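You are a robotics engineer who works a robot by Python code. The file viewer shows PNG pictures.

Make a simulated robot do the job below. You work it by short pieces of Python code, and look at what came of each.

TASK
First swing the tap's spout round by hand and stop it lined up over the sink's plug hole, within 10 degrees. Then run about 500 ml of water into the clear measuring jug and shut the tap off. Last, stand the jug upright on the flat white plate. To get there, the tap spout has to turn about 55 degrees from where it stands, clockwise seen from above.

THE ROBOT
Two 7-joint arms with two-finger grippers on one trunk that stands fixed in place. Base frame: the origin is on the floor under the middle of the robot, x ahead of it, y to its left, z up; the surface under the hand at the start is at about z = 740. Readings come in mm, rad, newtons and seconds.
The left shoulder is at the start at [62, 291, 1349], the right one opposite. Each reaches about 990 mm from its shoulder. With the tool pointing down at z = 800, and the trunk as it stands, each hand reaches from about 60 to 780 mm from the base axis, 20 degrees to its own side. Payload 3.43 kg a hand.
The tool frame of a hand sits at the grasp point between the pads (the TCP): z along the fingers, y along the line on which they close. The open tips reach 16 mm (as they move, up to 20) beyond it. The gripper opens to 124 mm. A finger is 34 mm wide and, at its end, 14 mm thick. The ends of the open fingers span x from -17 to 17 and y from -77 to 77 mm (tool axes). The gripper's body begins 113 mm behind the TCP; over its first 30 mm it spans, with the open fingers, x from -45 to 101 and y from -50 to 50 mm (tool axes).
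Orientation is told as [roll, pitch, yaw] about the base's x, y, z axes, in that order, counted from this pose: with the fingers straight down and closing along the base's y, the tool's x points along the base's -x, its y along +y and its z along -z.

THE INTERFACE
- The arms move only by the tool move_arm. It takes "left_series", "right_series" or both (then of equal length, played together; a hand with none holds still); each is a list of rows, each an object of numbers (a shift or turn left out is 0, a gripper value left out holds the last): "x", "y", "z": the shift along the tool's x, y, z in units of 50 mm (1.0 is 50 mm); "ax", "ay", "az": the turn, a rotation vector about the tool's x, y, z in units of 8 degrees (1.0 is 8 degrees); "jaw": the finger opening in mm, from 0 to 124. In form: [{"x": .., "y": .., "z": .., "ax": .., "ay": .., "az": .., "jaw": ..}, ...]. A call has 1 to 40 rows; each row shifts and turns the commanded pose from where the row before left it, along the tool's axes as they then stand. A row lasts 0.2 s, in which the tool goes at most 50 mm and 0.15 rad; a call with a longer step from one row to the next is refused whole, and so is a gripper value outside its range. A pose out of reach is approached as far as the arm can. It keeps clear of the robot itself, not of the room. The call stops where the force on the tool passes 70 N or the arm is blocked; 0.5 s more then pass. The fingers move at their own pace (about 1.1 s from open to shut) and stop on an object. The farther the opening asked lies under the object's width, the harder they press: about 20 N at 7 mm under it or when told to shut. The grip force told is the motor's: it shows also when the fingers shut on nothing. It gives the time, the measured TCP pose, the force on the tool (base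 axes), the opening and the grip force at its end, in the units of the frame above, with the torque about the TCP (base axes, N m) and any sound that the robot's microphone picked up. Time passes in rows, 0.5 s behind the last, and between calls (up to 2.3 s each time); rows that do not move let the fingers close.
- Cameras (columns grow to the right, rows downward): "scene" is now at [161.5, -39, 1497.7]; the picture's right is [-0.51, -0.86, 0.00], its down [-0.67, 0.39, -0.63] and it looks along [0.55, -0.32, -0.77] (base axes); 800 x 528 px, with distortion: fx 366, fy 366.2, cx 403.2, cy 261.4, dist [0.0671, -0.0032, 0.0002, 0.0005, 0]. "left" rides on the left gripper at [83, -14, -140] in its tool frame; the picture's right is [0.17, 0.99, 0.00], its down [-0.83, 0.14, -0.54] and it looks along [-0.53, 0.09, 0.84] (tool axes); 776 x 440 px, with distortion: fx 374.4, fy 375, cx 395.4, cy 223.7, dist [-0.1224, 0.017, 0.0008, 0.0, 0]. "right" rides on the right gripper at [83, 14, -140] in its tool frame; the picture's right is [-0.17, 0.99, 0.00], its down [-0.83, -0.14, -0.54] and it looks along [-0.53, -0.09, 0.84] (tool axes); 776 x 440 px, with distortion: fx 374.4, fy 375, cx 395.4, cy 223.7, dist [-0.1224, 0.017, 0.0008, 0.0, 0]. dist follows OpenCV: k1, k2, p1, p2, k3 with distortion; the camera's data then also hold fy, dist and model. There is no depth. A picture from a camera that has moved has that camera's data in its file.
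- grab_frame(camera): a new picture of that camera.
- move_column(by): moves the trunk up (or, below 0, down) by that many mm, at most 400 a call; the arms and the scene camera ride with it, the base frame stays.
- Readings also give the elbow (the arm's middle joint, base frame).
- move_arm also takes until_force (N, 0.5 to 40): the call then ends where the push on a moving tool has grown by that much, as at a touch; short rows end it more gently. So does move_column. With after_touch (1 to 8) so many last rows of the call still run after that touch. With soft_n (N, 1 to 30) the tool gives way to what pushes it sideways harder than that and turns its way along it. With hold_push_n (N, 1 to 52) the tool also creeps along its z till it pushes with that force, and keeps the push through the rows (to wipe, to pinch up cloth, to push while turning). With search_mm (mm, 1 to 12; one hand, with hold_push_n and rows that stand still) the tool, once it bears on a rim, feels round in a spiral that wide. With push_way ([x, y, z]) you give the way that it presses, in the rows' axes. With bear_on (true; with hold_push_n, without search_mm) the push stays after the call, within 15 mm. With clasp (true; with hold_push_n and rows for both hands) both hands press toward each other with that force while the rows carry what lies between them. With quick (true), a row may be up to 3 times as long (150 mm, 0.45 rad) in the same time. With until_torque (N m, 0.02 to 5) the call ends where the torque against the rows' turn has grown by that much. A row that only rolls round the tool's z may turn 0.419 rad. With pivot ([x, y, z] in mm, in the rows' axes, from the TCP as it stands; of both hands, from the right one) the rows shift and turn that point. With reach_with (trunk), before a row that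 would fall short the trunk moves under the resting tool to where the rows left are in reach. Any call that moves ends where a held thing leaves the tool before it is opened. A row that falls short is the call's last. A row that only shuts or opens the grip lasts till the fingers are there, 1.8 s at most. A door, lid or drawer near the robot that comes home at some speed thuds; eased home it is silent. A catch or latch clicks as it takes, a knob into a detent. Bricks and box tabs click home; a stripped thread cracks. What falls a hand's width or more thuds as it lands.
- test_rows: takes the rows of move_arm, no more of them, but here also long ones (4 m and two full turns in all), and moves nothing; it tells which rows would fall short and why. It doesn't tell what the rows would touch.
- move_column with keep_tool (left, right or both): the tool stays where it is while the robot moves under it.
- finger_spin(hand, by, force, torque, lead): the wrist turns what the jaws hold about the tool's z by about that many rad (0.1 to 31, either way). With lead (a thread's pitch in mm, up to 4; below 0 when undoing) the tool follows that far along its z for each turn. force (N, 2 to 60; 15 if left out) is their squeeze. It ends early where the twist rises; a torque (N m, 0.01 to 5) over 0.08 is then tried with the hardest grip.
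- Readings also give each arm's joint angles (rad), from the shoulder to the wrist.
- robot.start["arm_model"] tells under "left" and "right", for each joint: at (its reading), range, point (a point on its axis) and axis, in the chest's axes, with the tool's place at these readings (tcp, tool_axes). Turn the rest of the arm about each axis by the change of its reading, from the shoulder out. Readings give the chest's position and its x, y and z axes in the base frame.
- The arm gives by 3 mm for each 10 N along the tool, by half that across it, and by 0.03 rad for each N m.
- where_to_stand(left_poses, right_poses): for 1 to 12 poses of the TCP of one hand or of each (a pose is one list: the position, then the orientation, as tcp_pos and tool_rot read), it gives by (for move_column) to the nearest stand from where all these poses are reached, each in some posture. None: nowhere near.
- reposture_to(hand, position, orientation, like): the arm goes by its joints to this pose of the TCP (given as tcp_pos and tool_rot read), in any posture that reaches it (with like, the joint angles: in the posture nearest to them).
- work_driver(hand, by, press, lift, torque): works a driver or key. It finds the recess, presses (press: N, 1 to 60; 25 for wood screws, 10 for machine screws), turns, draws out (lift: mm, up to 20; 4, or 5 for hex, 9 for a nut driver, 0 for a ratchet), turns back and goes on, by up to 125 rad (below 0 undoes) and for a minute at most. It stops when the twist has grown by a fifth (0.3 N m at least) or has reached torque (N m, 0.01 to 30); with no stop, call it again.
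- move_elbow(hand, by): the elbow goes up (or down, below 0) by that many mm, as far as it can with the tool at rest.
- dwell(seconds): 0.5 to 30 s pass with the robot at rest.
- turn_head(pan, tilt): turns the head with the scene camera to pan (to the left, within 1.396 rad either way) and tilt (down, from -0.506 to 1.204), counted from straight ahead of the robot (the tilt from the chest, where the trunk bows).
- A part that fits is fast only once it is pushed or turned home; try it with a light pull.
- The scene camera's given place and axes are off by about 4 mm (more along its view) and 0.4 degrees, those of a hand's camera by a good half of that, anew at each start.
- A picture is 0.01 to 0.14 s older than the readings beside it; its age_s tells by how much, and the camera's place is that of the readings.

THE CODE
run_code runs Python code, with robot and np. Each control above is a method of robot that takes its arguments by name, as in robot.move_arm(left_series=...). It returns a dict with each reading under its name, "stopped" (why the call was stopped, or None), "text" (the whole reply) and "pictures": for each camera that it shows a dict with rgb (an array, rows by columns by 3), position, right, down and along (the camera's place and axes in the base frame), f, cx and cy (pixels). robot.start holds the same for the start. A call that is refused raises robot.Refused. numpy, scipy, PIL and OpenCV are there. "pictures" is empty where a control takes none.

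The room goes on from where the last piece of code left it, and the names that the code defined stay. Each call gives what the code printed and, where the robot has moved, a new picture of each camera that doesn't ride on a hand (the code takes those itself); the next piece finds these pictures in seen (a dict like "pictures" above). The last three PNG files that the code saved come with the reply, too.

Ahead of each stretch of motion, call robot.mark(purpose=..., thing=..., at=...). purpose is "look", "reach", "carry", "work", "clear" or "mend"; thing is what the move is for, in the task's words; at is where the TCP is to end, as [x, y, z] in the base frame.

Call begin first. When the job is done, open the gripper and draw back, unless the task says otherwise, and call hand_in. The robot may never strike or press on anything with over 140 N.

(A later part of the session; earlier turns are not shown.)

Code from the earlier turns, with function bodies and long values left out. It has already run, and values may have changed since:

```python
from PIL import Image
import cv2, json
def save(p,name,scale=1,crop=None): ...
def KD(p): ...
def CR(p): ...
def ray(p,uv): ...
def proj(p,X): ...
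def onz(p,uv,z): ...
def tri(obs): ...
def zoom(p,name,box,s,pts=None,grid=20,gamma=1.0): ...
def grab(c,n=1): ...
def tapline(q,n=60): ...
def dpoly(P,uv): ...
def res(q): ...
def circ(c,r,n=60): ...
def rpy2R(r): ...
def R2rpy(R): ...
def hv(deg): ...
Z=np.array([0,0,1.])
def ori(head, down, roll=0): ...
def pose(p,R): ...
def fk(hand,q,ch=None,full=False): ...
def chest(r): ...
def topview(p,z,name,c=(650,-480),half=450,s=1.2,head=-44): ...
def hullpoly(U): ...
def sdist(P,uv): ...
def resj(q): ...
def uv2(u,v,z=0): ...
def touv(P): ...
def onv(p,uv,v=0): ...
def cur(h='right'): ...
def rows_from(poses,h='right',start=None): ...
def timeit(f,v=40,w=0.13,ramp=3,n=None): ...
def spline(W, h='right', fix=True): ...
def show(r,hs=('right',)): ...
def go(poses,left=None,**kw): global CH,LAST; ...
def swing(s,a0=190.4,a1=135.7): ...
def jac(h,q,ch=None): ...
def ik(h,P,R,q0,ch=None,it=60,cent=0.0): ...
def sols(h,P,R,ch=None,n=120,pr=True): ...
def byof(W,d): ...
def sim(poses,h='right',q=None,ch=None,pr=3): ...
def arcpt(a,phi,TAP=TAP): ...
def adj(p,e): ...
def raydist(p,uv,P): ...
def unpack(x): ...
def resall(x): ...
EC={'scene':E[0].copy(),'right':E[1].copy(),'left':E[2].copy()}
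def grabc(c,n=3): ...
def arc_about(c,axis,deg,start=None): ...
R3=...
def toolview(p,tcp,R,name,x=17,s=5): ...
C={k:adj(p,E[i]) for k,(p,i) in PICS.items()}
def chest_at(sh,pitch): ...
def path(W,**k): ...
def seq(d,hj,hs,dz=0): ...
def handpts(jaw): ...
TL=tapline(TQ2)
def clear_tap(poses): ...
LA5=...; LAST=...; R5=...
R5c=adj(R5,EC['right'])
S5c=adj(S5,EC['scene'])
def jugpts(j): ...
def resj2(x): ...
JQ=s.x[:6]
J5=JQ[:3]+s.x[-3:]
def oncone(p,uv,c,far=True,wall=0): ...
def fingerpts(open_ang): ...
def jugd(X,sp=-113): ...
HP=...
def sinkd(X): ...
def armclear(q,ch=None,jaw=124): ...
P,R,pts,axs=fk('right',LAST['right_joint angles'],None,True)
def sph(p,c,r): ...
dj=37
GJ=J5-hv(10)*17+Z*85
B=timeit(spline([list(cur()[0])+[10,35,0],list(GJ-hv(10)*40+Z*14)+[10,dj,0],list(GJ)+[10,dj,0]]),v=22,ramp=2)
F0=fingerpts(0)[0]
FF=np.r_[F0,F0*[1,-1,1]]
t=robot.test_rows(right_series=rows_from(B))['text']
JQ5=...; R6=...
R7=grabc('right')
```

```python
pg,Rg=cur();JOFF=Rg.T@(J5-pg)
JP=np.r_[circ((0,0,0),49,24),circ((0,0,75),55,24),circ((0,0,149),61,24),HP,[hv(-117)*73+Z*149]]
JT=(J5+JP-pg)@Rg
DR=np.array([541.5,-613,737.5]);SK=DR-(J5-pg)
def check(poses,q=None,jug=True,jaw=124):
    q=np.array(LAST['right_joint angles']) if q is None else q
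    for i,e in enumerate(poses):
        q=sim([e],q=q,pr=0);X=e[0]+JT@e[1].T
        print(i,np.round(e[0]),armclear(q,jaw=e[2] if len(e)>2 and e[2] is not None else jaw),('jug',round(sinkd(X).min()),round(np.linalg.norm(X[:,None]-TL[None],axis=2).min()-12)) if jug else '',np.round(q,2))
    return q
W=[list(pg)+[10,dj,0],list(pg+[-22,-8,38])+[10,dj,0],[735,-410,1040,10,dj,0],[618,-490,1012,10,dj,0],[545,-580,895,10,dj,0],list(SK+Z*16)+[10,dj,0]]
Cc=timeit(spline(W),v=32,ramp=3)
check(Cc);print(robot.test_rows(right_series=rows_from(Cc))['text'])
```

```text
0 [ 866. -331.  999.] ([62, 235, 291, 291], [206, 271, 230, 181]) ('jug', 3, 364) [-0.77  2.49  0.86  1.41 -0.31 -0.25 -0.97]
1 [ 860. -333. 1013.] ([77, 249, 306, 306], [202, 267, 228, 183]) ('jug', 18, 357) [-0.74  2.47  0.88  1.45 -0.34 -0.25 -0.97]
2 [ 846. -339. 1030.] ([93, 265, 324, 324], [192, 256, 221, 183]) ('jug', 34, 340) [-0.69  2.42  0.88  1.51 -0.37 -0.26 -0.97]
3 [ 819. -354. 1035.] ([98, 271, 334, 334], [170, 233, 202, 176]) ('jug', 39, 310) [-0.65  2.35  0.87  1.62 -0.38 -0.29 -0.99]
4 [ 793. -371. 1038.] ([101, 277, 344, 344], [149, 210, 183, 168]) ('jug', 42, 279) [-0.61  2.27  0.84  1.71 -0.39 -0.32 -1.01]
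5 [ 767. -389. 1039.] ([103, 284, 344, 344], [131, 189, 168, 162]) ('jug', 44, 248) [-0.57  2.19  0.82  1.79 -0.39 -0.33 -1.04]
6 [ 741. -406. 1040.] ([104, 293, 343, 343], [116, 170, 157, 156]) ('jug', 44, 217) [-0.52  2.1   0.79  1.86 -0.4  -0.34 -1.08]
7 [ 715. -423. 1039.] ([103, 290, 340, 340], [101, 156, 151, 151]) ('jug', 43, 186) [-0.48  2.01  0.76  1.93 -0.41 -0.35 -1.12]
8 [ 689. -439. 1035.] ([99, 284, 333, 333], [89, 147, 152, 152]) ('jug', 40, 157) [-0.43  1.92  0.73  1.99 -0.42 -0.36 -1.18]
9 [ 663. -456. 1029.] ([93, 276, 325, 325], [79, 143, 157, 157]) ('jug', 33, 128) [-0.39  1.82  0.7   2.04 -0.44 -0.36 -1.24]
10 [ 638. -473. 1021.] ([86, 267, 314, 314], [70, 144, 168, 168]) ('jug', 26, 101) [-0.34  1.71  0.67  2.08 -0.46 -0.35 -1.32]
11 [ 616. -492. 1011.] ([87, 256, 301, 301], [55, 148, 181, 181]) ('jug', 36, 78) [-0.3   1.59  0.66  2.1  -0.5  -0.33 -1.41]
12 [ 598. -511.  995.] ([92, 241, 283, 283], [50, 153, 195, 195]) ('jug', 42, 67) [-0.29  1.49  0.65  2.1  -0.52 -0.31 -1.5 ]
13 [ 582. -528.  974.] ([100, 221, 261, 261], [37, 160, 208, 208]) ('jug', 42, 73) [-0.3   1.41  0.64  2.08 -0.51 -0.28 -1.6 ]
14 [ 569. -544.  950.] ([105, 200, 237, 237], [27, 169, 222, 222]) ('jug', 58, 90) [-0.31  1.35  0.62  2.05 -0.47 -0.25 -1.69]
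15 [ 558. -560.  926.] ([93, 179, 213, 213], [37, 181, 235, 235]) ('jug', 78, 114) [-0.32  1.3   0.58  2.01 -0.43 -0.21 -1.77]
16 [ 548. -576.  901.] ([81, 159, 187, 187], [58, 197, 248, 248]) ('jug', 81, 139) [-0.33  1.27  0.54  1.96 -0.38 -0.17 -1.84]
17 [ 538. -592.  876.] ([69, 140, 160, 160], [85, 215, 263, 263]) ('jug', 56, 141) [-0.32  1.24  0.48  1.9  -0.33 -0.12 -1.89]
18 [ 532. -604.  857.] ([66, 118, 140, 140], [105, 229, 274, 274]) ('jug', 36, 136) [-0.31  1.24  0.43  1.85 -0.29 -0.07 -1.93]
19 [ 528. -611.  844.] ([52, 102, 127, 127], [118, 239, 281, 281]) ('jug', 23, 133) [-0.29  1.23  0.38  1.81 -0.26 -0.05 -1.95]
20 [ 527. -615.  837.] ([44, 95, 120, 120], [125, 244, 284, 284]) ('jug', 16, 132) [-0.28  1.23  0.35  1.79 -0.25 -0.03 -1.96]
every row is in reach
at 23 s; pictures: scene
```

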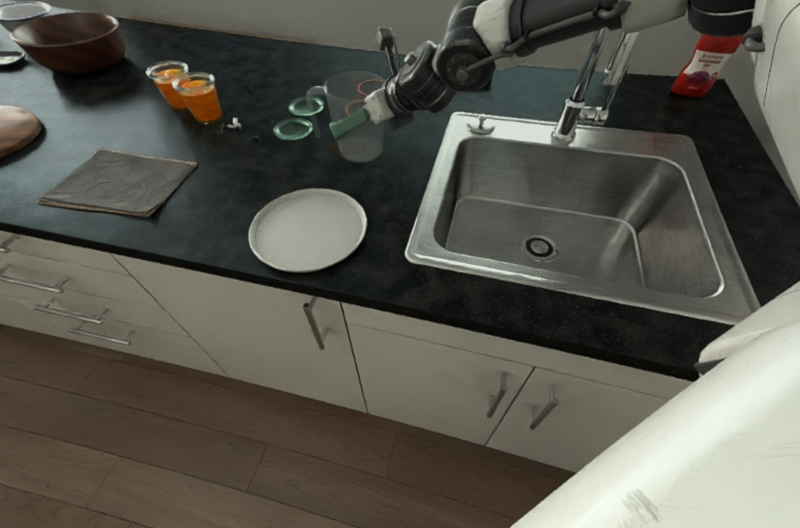

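```python
_hp=handpts
def handpts(jaw): return np.r_[_hp(jaw),[(x,y,z) for x in(85,118) for y in(-8,14,36) for z in(-135,-165,-195)]]
W=[list(pg)+[10,dj,0],list(pg+[-22,-8,38])+[10,dj,0],[725,-400,1040,10,dj,0],[590,-470,1012,10,dj,0],[530,-550,890,10,dj,0],list(SK+Z*16)+[10,dj,0]]
Cc=timeit(spline(W),v=32,ramp=3)
def minclear(poses,jaw=124,q=None):
    q=np.array(LAST['right_joint angles']) if q is None else q;o=[]
    for e in poses:
        q=sim([e],q=q,pr=0);X=e[0]+JT@e[1].T;a,b=armclear(q,jaw=e[2] if len(e)>2 else jaw)
        o.append(a+b+[sinkd(X).min(),np.linalg.norm(X[:,None]-TL[None],axis=2).min()-12])
    return np.round(np.array(o))
m=minclear(Cc);print(m.min(0),m[:,8]);t=robot.test_rows(right_series=rows_from(Cc))['text'];print(t)
if t=='every row is in reach' and m[:,4].min()>45 and m[:,0].min()>35 and m[3:-2,8].min()>20:
    robot.mark(purpose='carry',thing="clear measuring jug",at=[float(v) for v in SK])
    r=go(Cc)
    if r['stopped'] is None:
        LAST=robot.dwell(seconds=2);show(LAST);WE=LAST
    R8=grabc('right');S8=grabc('scene');LA8=LAST
    zoom(R8,'a.png',(180,0,640,440),3,proj(R6,jugpts(JQ5)));save(S8,'s.png',2)
```

```text
[ 44.  95. 120. 120.  60. 167. 164. 164.   3.  81.] [ 3. 17. 34. 39. 42. 43. 44. 44. 41. 37. 30. 30. 49. 38. 45. 61. 78. 64. 43. 29. 21. 16.]
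every row is in reach
t 27.9 stopped None
right [525.6, -615.5, 837.5] [0.001, 0.924, -2.966] F [-0.8, 0.8, -0.9] T [-0.02, 0.05, 0.01] w 117.7 21.0 q [-0.33, 1.271, 0.354, 1.792, -0.195, -0.024, -1.934] elbow [28.4, -661.2, 1163.3]
right joints allow a turn about the tool's z of [5.585, -1.222]
t 29.9 stopped None
right [525.6, -615.4, 837.6] [0.001, 0.924, -2.966] F [0.0, 0.5, -0.4] T [-0.06, 0.06, -0.02] w 117.7 20.0 q [-0.332, 1.271, 0.356, 1.792, -0.195, -0.026, -1.934] elbow [28.4, -661.2, 1163.3]
left_mean force [-0.03, 0.03, 0.16]
right_mean force [-0.08, 0.04, -1.64]
at 30 s; pictures: scene, a.png, s.png
```

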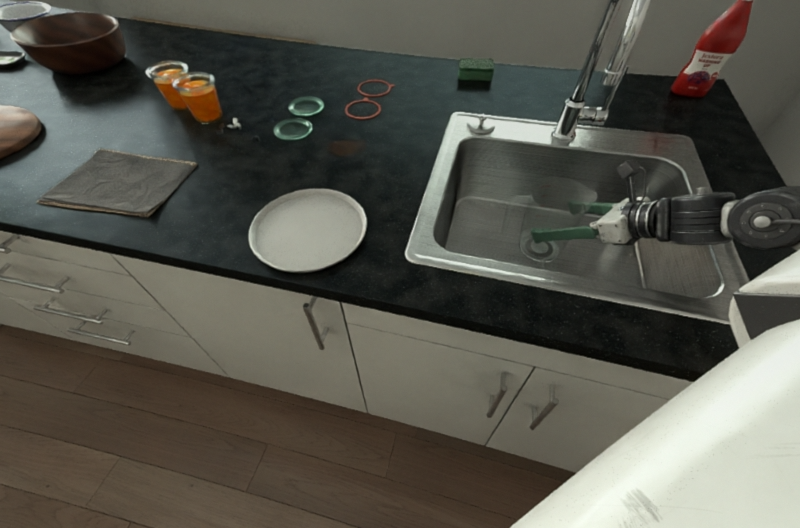

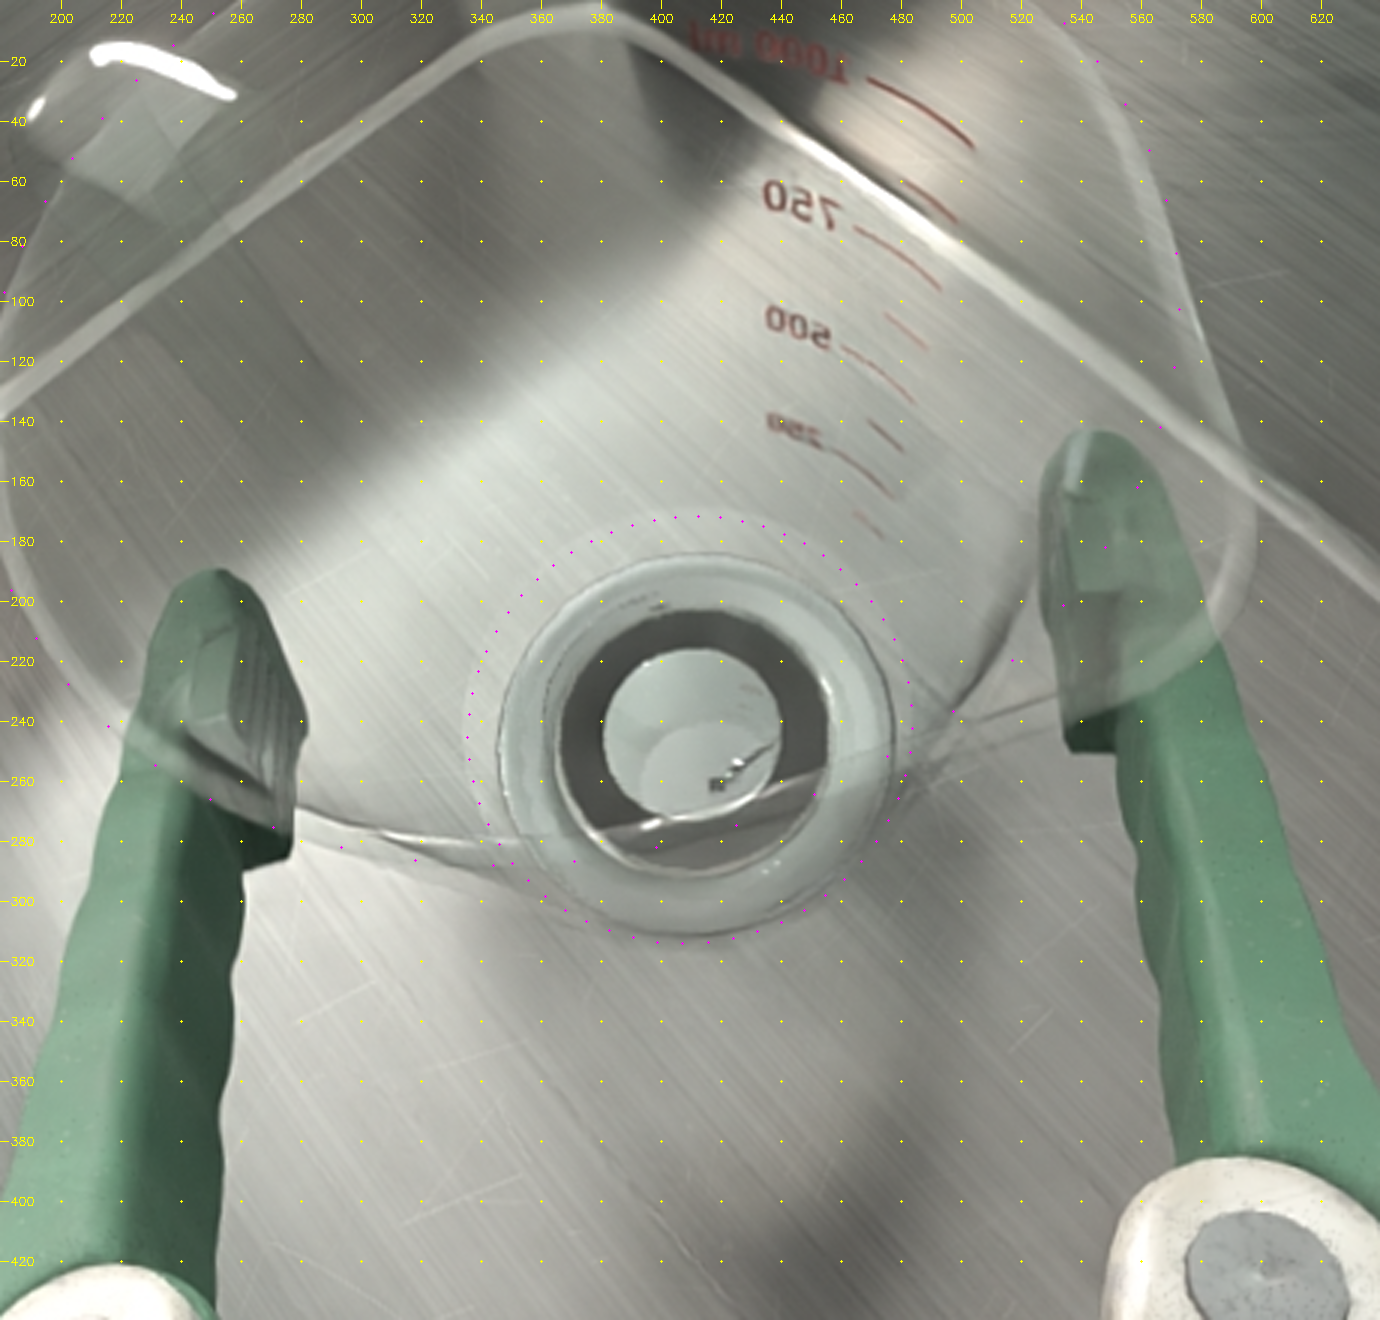

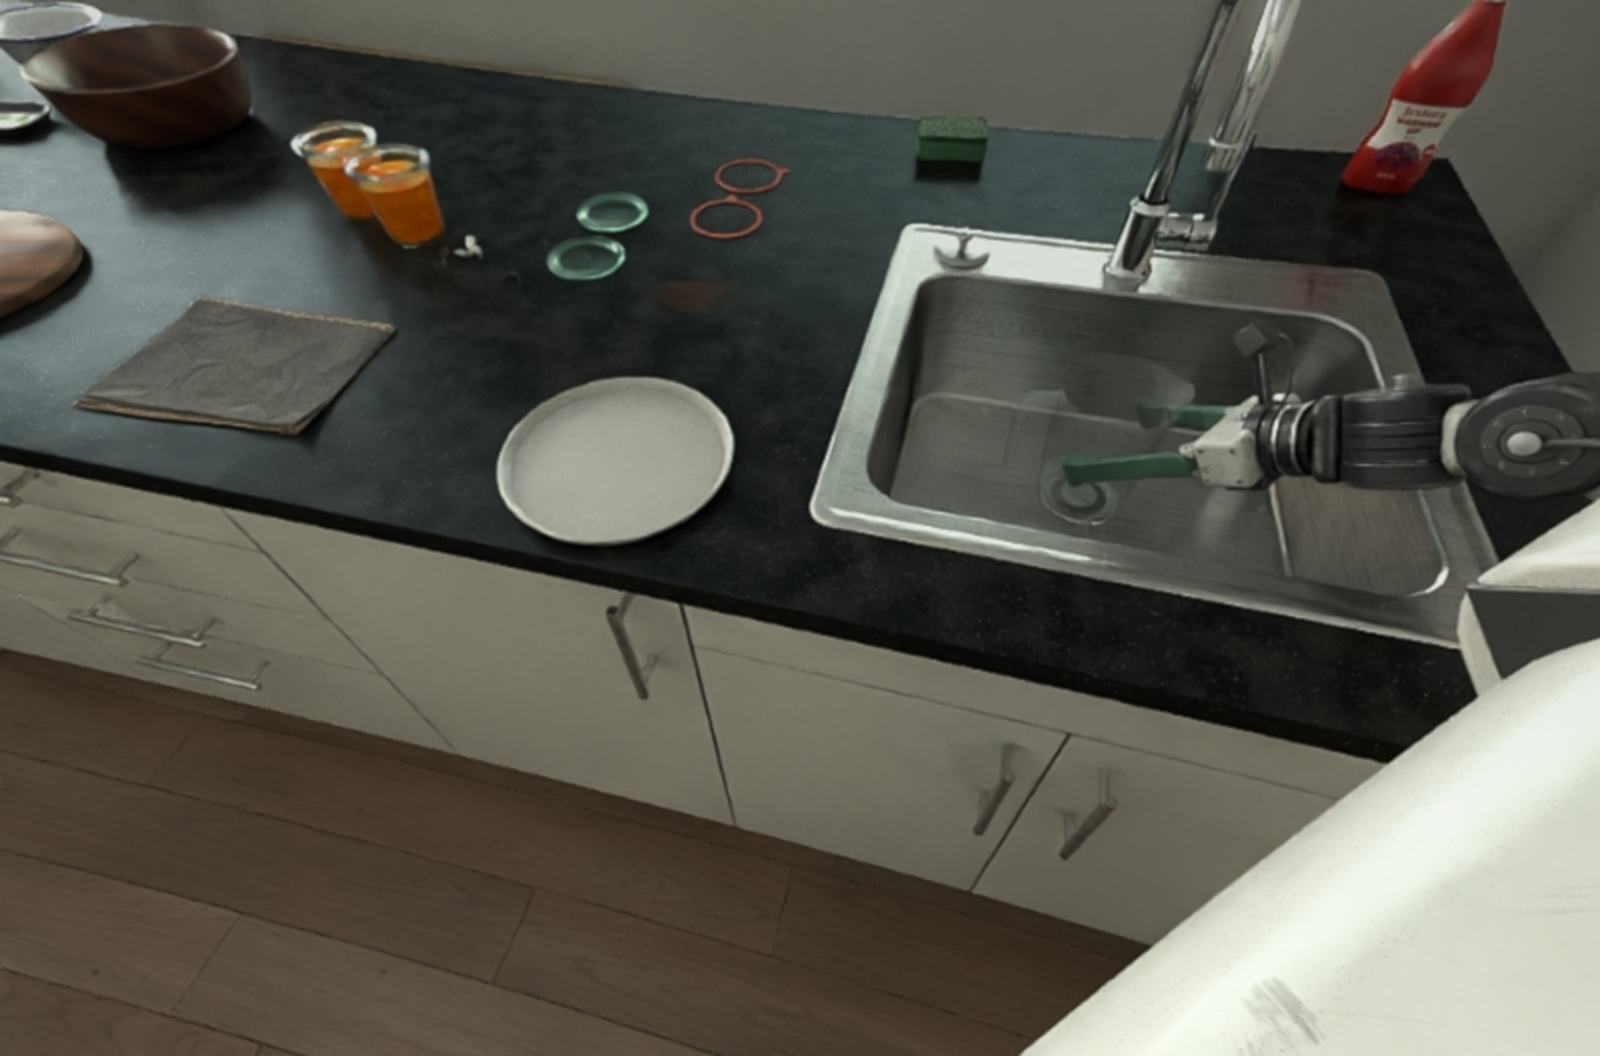

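```python
print(onz(R8,(411,247.5),738),cur()[0]+cur()[1]@JOFF)
p,R=cur()
dzs=np.cumsum([3,4,3,2,2,1.5,1.5,1.5,1.5,1.5,1.5,1.5])
go([(p-Z*d,R) for d in dzs],until_force=2.5)
R9=grabc('right');LA9=LAST
zoom(R9,'a.png',(180,0,640,440),2,proj(R6,jugpts(JQ5)))
```

```text
[ 539.082 -612.773  738.   ] [ 540.428 -613.788  754.057]
t 32.1 stopped stopped in row 9 (right hand): the force on the tool changed by as much as was asked; the commanded pose now lies on the row's line, as far along as the tool got
right [526.0, -617.0, 821.7] [0.004, 0.927, -2.965] F [0.6, -0.3, -2.3] T [-0.02, 0.0, 0.02] w 117.7 20.0 q [-0.271, 1.272, 0.258, 1.763, -0.154, -0.014, -1.948] elbow [31.9, -660.2, 1156.8]
right joints allow a turn about the tool's z of [5.585, -1.222]
stopped in row 9 (right hand) the force on the tool changed by as much as was asked; the commanded pose now lies on the row's line, as far along as the tool got
at 32 s; pictures: scene, a.png
```

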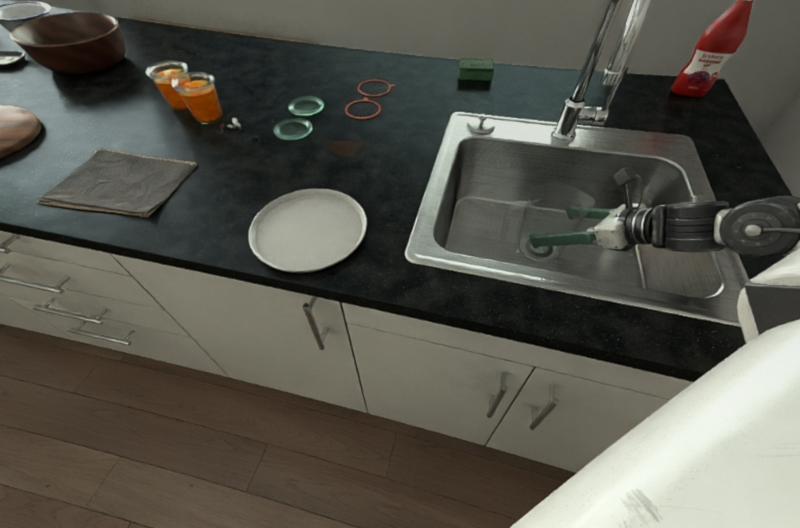

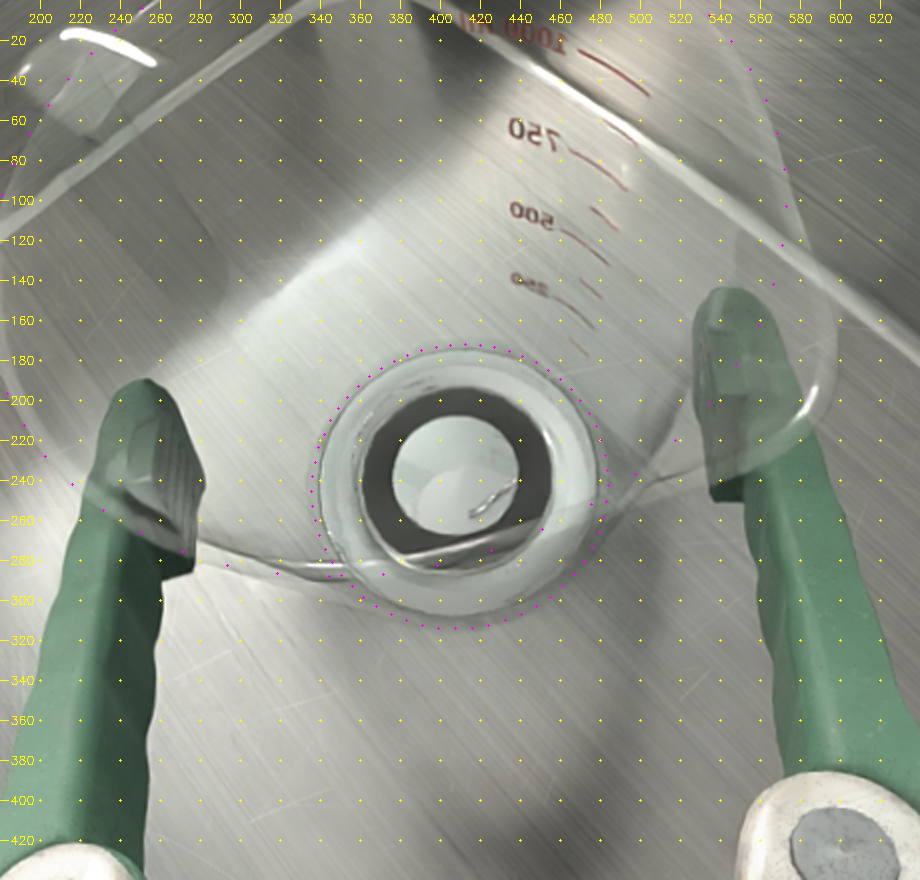

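```python
ps,Rs=cur();JS=ps+Rs@JOFF;JS[2]=737.8;print(JS)
CAMp=np.array([83,14,-140.]);CAMR=rpy2R(LA5['right_tool_rot']).T@CR(R5)
def vcam(P,R):
    q=dict(R3);q['position']=P+R@CAMp;q['right'],q['down'],q['along']=(R@CAMR).T;return adj(q,EC['right'])
LV=np.array([639.6,-801,1050])
im=R3['rgb'].copy();cols=[(255,0,0),(0,255,0),(0,0,255),(255,255,0),(255,0,255),(0,255,255),(255,128,0),(255,255,255)]
for k,(h,d) in enumerate(((-15,40),(0,30),(0,40),(10,30),(10,40),(20,25),(20,35),(28,25))):
    R=ori(h,d);v=vcam(LV,R);U=proj(v,jugpts(np.r_[JS,JQ[3:]]))
    for u in U: cv2.circle(im,(int(u[0]),int(u[1])),1,cols[k],-1)
    D=path([list(ps)+[10,dj,0],list(ps-hv(10)*55+Z*45)+[10,dj,0],[470,-700,985,(10+h)/2,(dj+d)/2,0],list(LV-R[:,2]*70)+[h,d,0],list(LV)+[h,d,0]])
    m=minclear(D,jaw=40);q=sim(D,pr=0)
    print(h,d,cols[k],m.min(0)[:8],np.round(q,2),robot.test_rows(right_series=rows_from(D))['text'][:130])
Image.fromarray(cv2.resize(im,None,fx=2,fy=2)).save('a.png')
```

```text
[ 541.103 -615.513  737.8  ]
-15 40 (255, 0, 0) [ 19.  81. 110. 110.  10. 147. 191. 191.] [-0.52  1.61  1.05  1.41 -0.7  -0.09 -1.47] every row is in reach
0 30 (0, 255, 0) [ 19.  81. 109. 109.  13. 206. 238. 238.] [-0.47  1.54  0.89  1.32 -0.43  0.24 -1.7 ] every row is in reach
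0 40 (0, 0, 255) [ 19.  81. 109. 109.  13. 189. 216. 216.] [-0.56  1.64  1.06  1.23 -0.69  0.24 -1.73] every row is in reach
10 30 (255, 255, 0) [ 19.  81. 109. 109.  18. 236. 250. 250.] [-0.54  1.61  0.89  1.15 -0.4   0.52 -1.78] every row is in reach
10 40 (255, 0, 255) [ 19.  81. 109. 109.  18. 212. 226. 226.] [-0.63  1.7   1.09  1.05 -0.72  0.49 -1.9 ] every row is in reach
20 25 (0, 255, 255) [ 19.  81. 109. 109.  25. 258. 271. 271.] [-0.71  1.69  0.83  0.95 -0.04  0.85 -1.66] every row is in reach
20 35 (255, 128, 0) [ 19.  81. 109. 109.  24. 244. 242. 242.] [-0.76  1.76  1.11  0.87 -0.62  0.79 -2.02] every row is in reach
28 25 (255, 255, 255) [ 19.  81. 109. 109.  27. 258. 272. 268.] [-1.06  1.8   1.21  0.69 -0.17  1.11 -1.82] every row is in reach
at 32 s; pictures: scene, a.png
```

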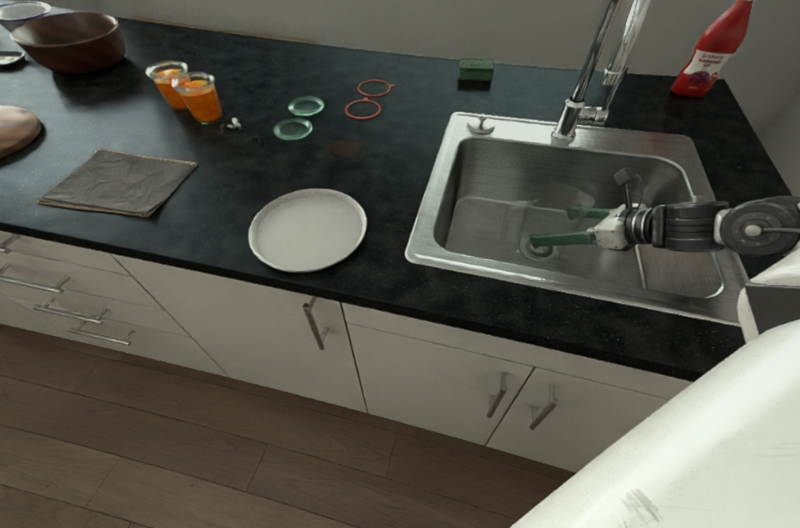

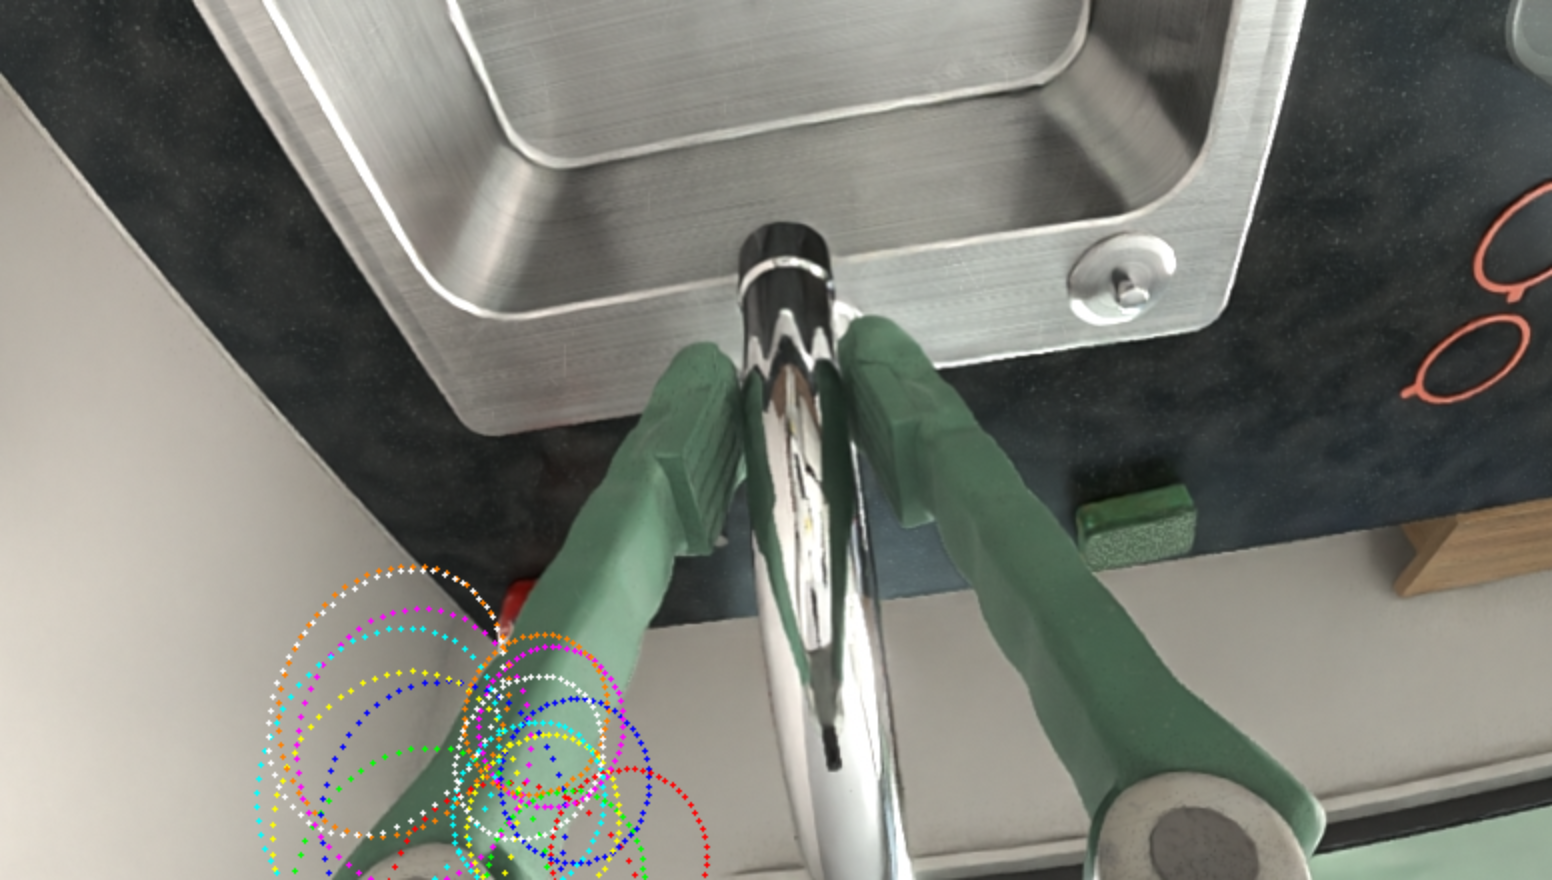

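```python
hl,dl=14,40;RL=ori(hl,dl)
D=timeit(spline([list(ps)+[10,dj,0],list(ps-hv(10)*52+Z*36)+[10,dj,0],[440,-665,950,11,38,0],[490,-775,1060,13,39,0],list(LV-RL[:,2]*62)+[hl,dl,0]]),v=36,ramp=3)
D=[(p,R,float(np.interp(i,[0,5,11],[124,124,40]))) for i,(p,R) in enumerate(D)]
m=minclear(D);print(m.min(0)[:8],m[:,0])
print([round(jugd(p-JS+FF@R.T)[0].min()) for p,R,j in D])
t=robot.test_rows(right_series=rows_from(D))['text'];print(t)
if t=='every row is in reach' and m[:,0].min()>20 and m[:,4].min()>40:
    robot.mark(purpose='clear',thing="clear measuring jug",at=[float(v) for v in ps])
    go([(ps,Rs,124)])
    R10=grabc('right');LA10=LAST
    robot.mark(purpose='reach',thing="tap's lever",at=[float(v) for v in LV])
    go(D)
    R11=grabc('right',4);S11=grabc('scene',8);LA11=LAST
    zoom(R10,'a.png',(180,0,640,440),2,proj(R6,jugpts(JQ5)));save(R11,'r.png',2);zoom(S11,'s.png',(480,40,720,280),5)
```

```text
[ 19.  80. 108. 108.  68. 255. 279. 279.] [ 31.  28.  19.  24.  35.  59.  80.  91. 103. 118. 128. 137. 146. 151. 153. 153.]
[3, 8, 18, 26, 40, 59, 76, 95, 116, 136, 155, 169, 181, 188, 192, 193]
every row is in reach
at 32 s; pictures: scene
```

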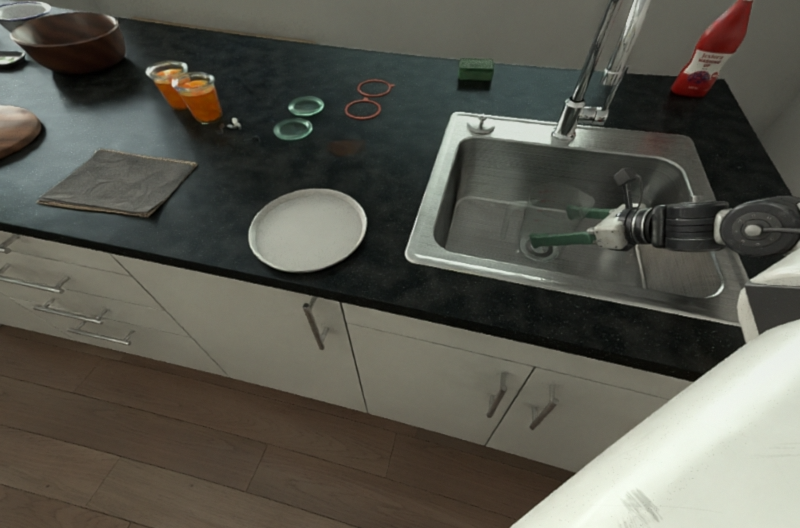

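```python
D=timeit(spline([list(ps)+[10,dj,0],list(ps-hv(10)*52+Z*40)+[10,40,0],[440,-665,950,11,41,0],[490,-775,1060,13,40.5,0],list(LV-RL[:,2]*62)+[hl,dl,0]]),v=36,ramp=3)
D=[(p,R,float(np.interp(i,[0,5,11],[124,124,40]))) for i,(p,R) in enumerate(D)]
m=minclear(D);print(m.min(0)[:8],m[:,0])
print([round(jugd(p-JS+FF@R.T)[0].min()) for p,R,j in D])
t=robot.test_rows(right_series=rows_from(D))['text'];print(t)
if t=='every row is in reach' and m[:,0].min()>20 and m[:,4].min()>40:
    robot.mark(purpose='clear',thing="clear measuring jug",at=[float(v) for v in ps])
    go([(ps,Rs,124)])
    R10=grabc('right');LA10=LAST
    robot.mark(purpose='reach',thing="tap's lever",at=[float(v) for v in LV])
    go(D)
    R11=grabc('right',4);S11=grabc('scene',8);LA11=LAST
    zoom(R10,'a.png',(180,0,640,440),2,proj(R6,jugpts(JQ5)));save(R11,'r.png',2);zoom(S11,'s.png',(480,40,720,280),5)
```

```text
[ 27.  83. 111. 111.  68. 255. 279. 279.] [ 33.  35.  27.  34.  43.  67.  80.  91. 103. 118. 128. 137. 146. 151. 153. 153.]
[3, 7, 16, 24, 39, 60, 77, 96, 116, 137, 155, 169, 181, 188, 192, 193]
every row is in reach
t 32.9 stopped None
right [526.2, -616.9, 822.1] [0.004, 0.927, -2.965] F [0.4, -0.6, 0.0] T [0.02, 0.02, 0.0] w 124.1 0.0 q [-0.271, 1.272, 0.258, 1.763, -0.154, -0.014, -1.948] elbow [31.9, -660.2, 1156.8]
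left_mean force [0.07, -0.09, 0.09]
right_mean force [0.22, -0.29, -0.56]
right joints allow a turn about the tool's z of [5.585, -1.222]
t 36.5 stopped None
right [592.4, -811.3, 1090.5] [-0.001, 0.872, -2.896] F [-0.1, 0.7, -0.2] T [-0.03, -0.02, -0.01] w 39.6 0.0 q [-0.764, 1.646, 1.478, 0.977, -1.051, 0.489, -2.18] elbow [144.0, -673.1, 1269.2]
right joints allow a turn about the tool's z of [5.236, -0.873]
at 37 s; pictures: scene, a.png, r.png, s.png
```

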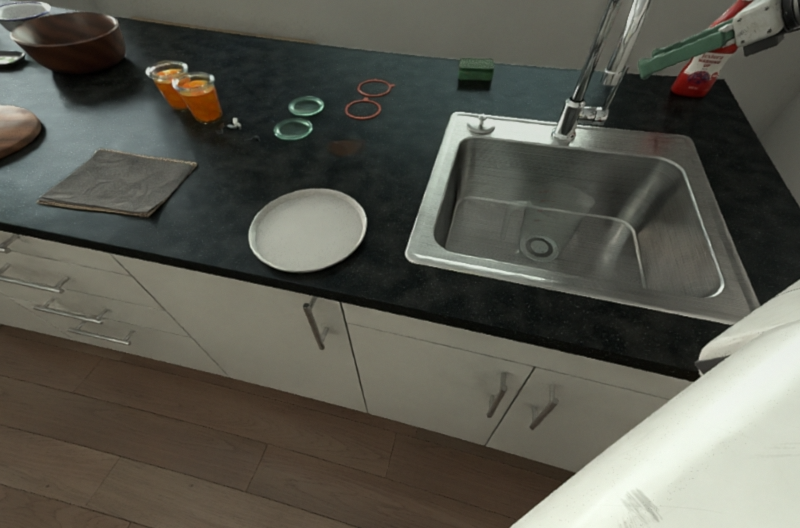

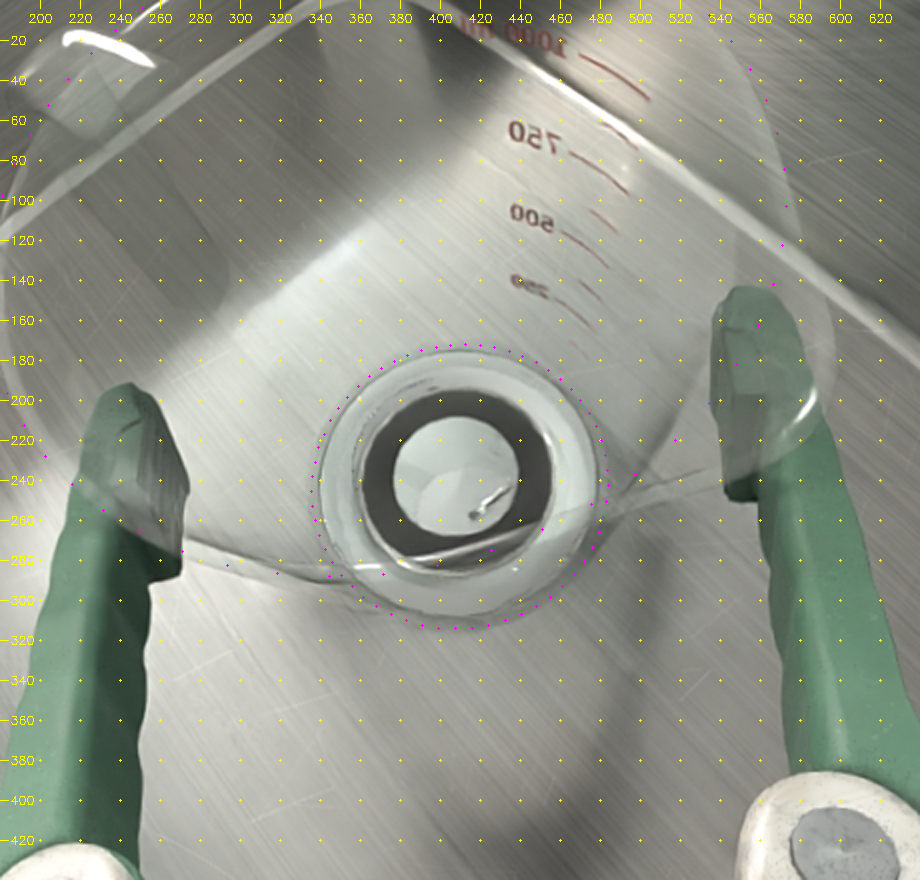

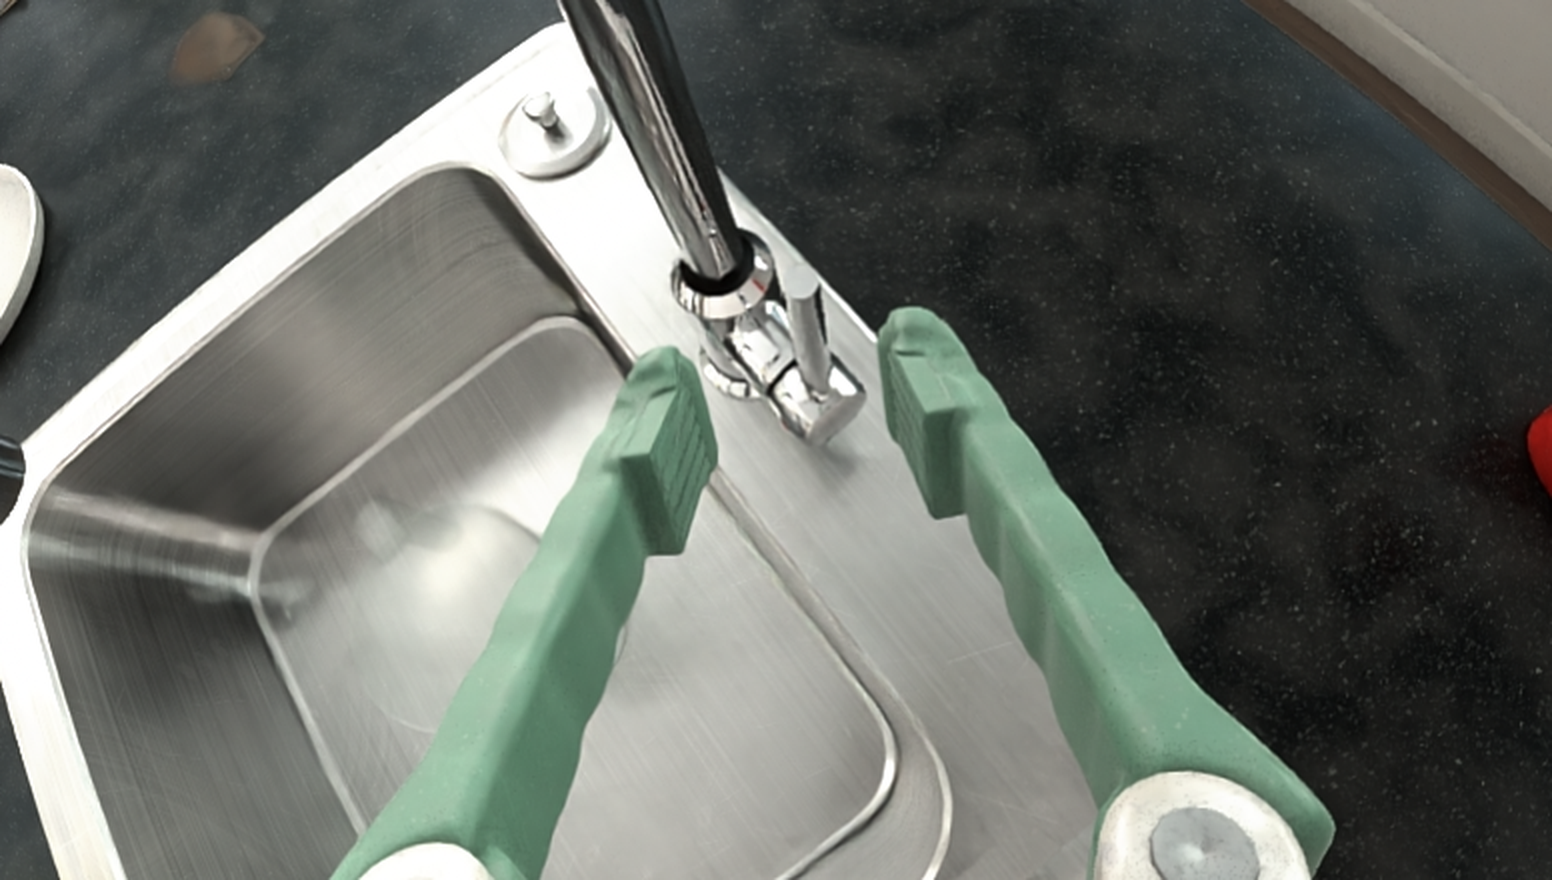

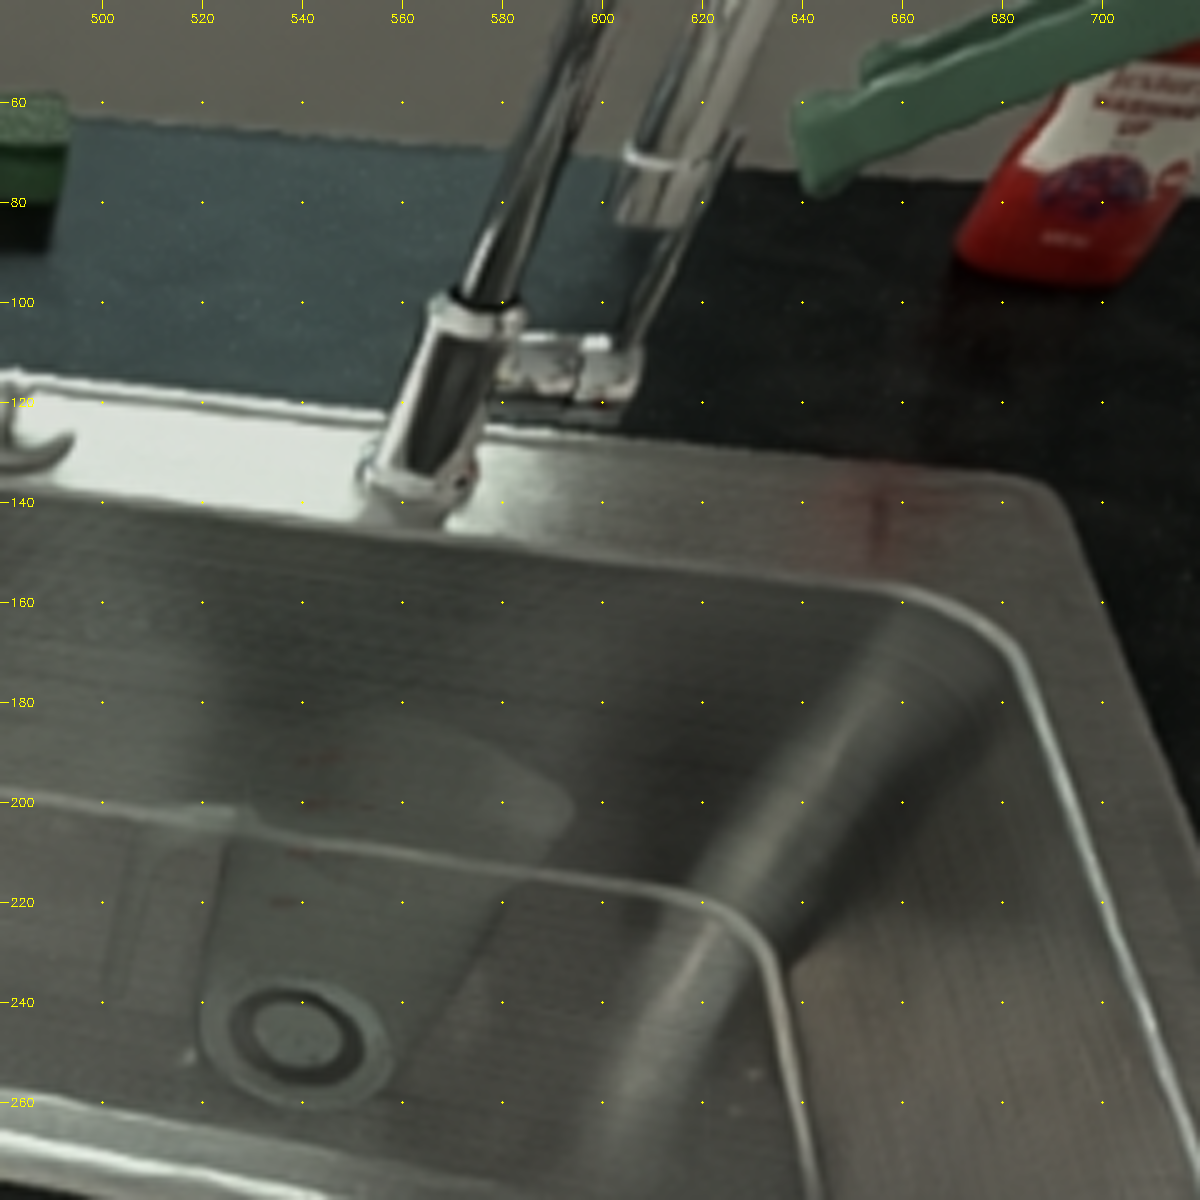

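```python
zoom(R11,'a.png',(320,100,460,240),8,grid=10)
print('tip',tri([(C['R0'],(192,277.3)),(C['R1'],(388.2,252.1)),(R11,(401,141)),(C['S1'],(590.3,108))]))
X,e=tri([(R11,(410,196)),(S11,(605,109)),(C['S1'],(573.5,143.5))]);print('base',X,touv(X),e)
X,e=tri([(R11,(419,210)),(S11,(606,116)),(C['S1'],(575.5,148))]);print('end',X,touv(X),e)
X,e=tri([(R11,(359,130)),(S11,(576,100)),(C['S1'],(549,135.5))]);print('body top',X,touv(X),e)
def enh(p,name,box,s,pts=None,lo=1,hi=99.5):
    q=dict(p);x0,y0,x1,y1=box;a=p['rgb'].astype(float);l,h=np.percentile(a[y0:y1,x0:x1],[lo,hi]);q['rgb']=np.clip((a-l)/(h-l)*255,0,255).astype(np.uint8);zoom(q,name,box,s,pts,grid=10)
def level(h,c=None): return circ((JS if c is None else c)+Z*h,48.9+.0742*(h-2)-2,48)
enh(S11,'b.png',(495,175,605,268),10,proj(S11,np.r_[level(74),jugpts(np.r_[JS,JQ[3:]])]),hi=96)
```

```text
tip (array([ 640.759, -803.324, 1065.086]), [array([0. , 0.3]), array([-2. , -0.9]), array([-4.3, -2. ]), array([0.1, 0.1])])
base [ 643.222 -801.974  975.926] [ 63.009   0.351 975.926] [array([-0.3, -0.9]), array([-0.4,  0.4]), array([ 0.6, -0.1])]
end [ 637.667 -808.722  962.259] [ 71.714   1.134 962.259] [array([-0.2, -1.2]), array([ 0.1, -0.3]), array([0.3, 0.5])]
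body top [ 687.768 -757.49   989.771] [  0.058   0.835 989.771] [array([0.2, 1.1]), array([-0.1,  0.1]), array([-0.2, -0.4])]
at 37 s; pictures: a.png, b.png
```

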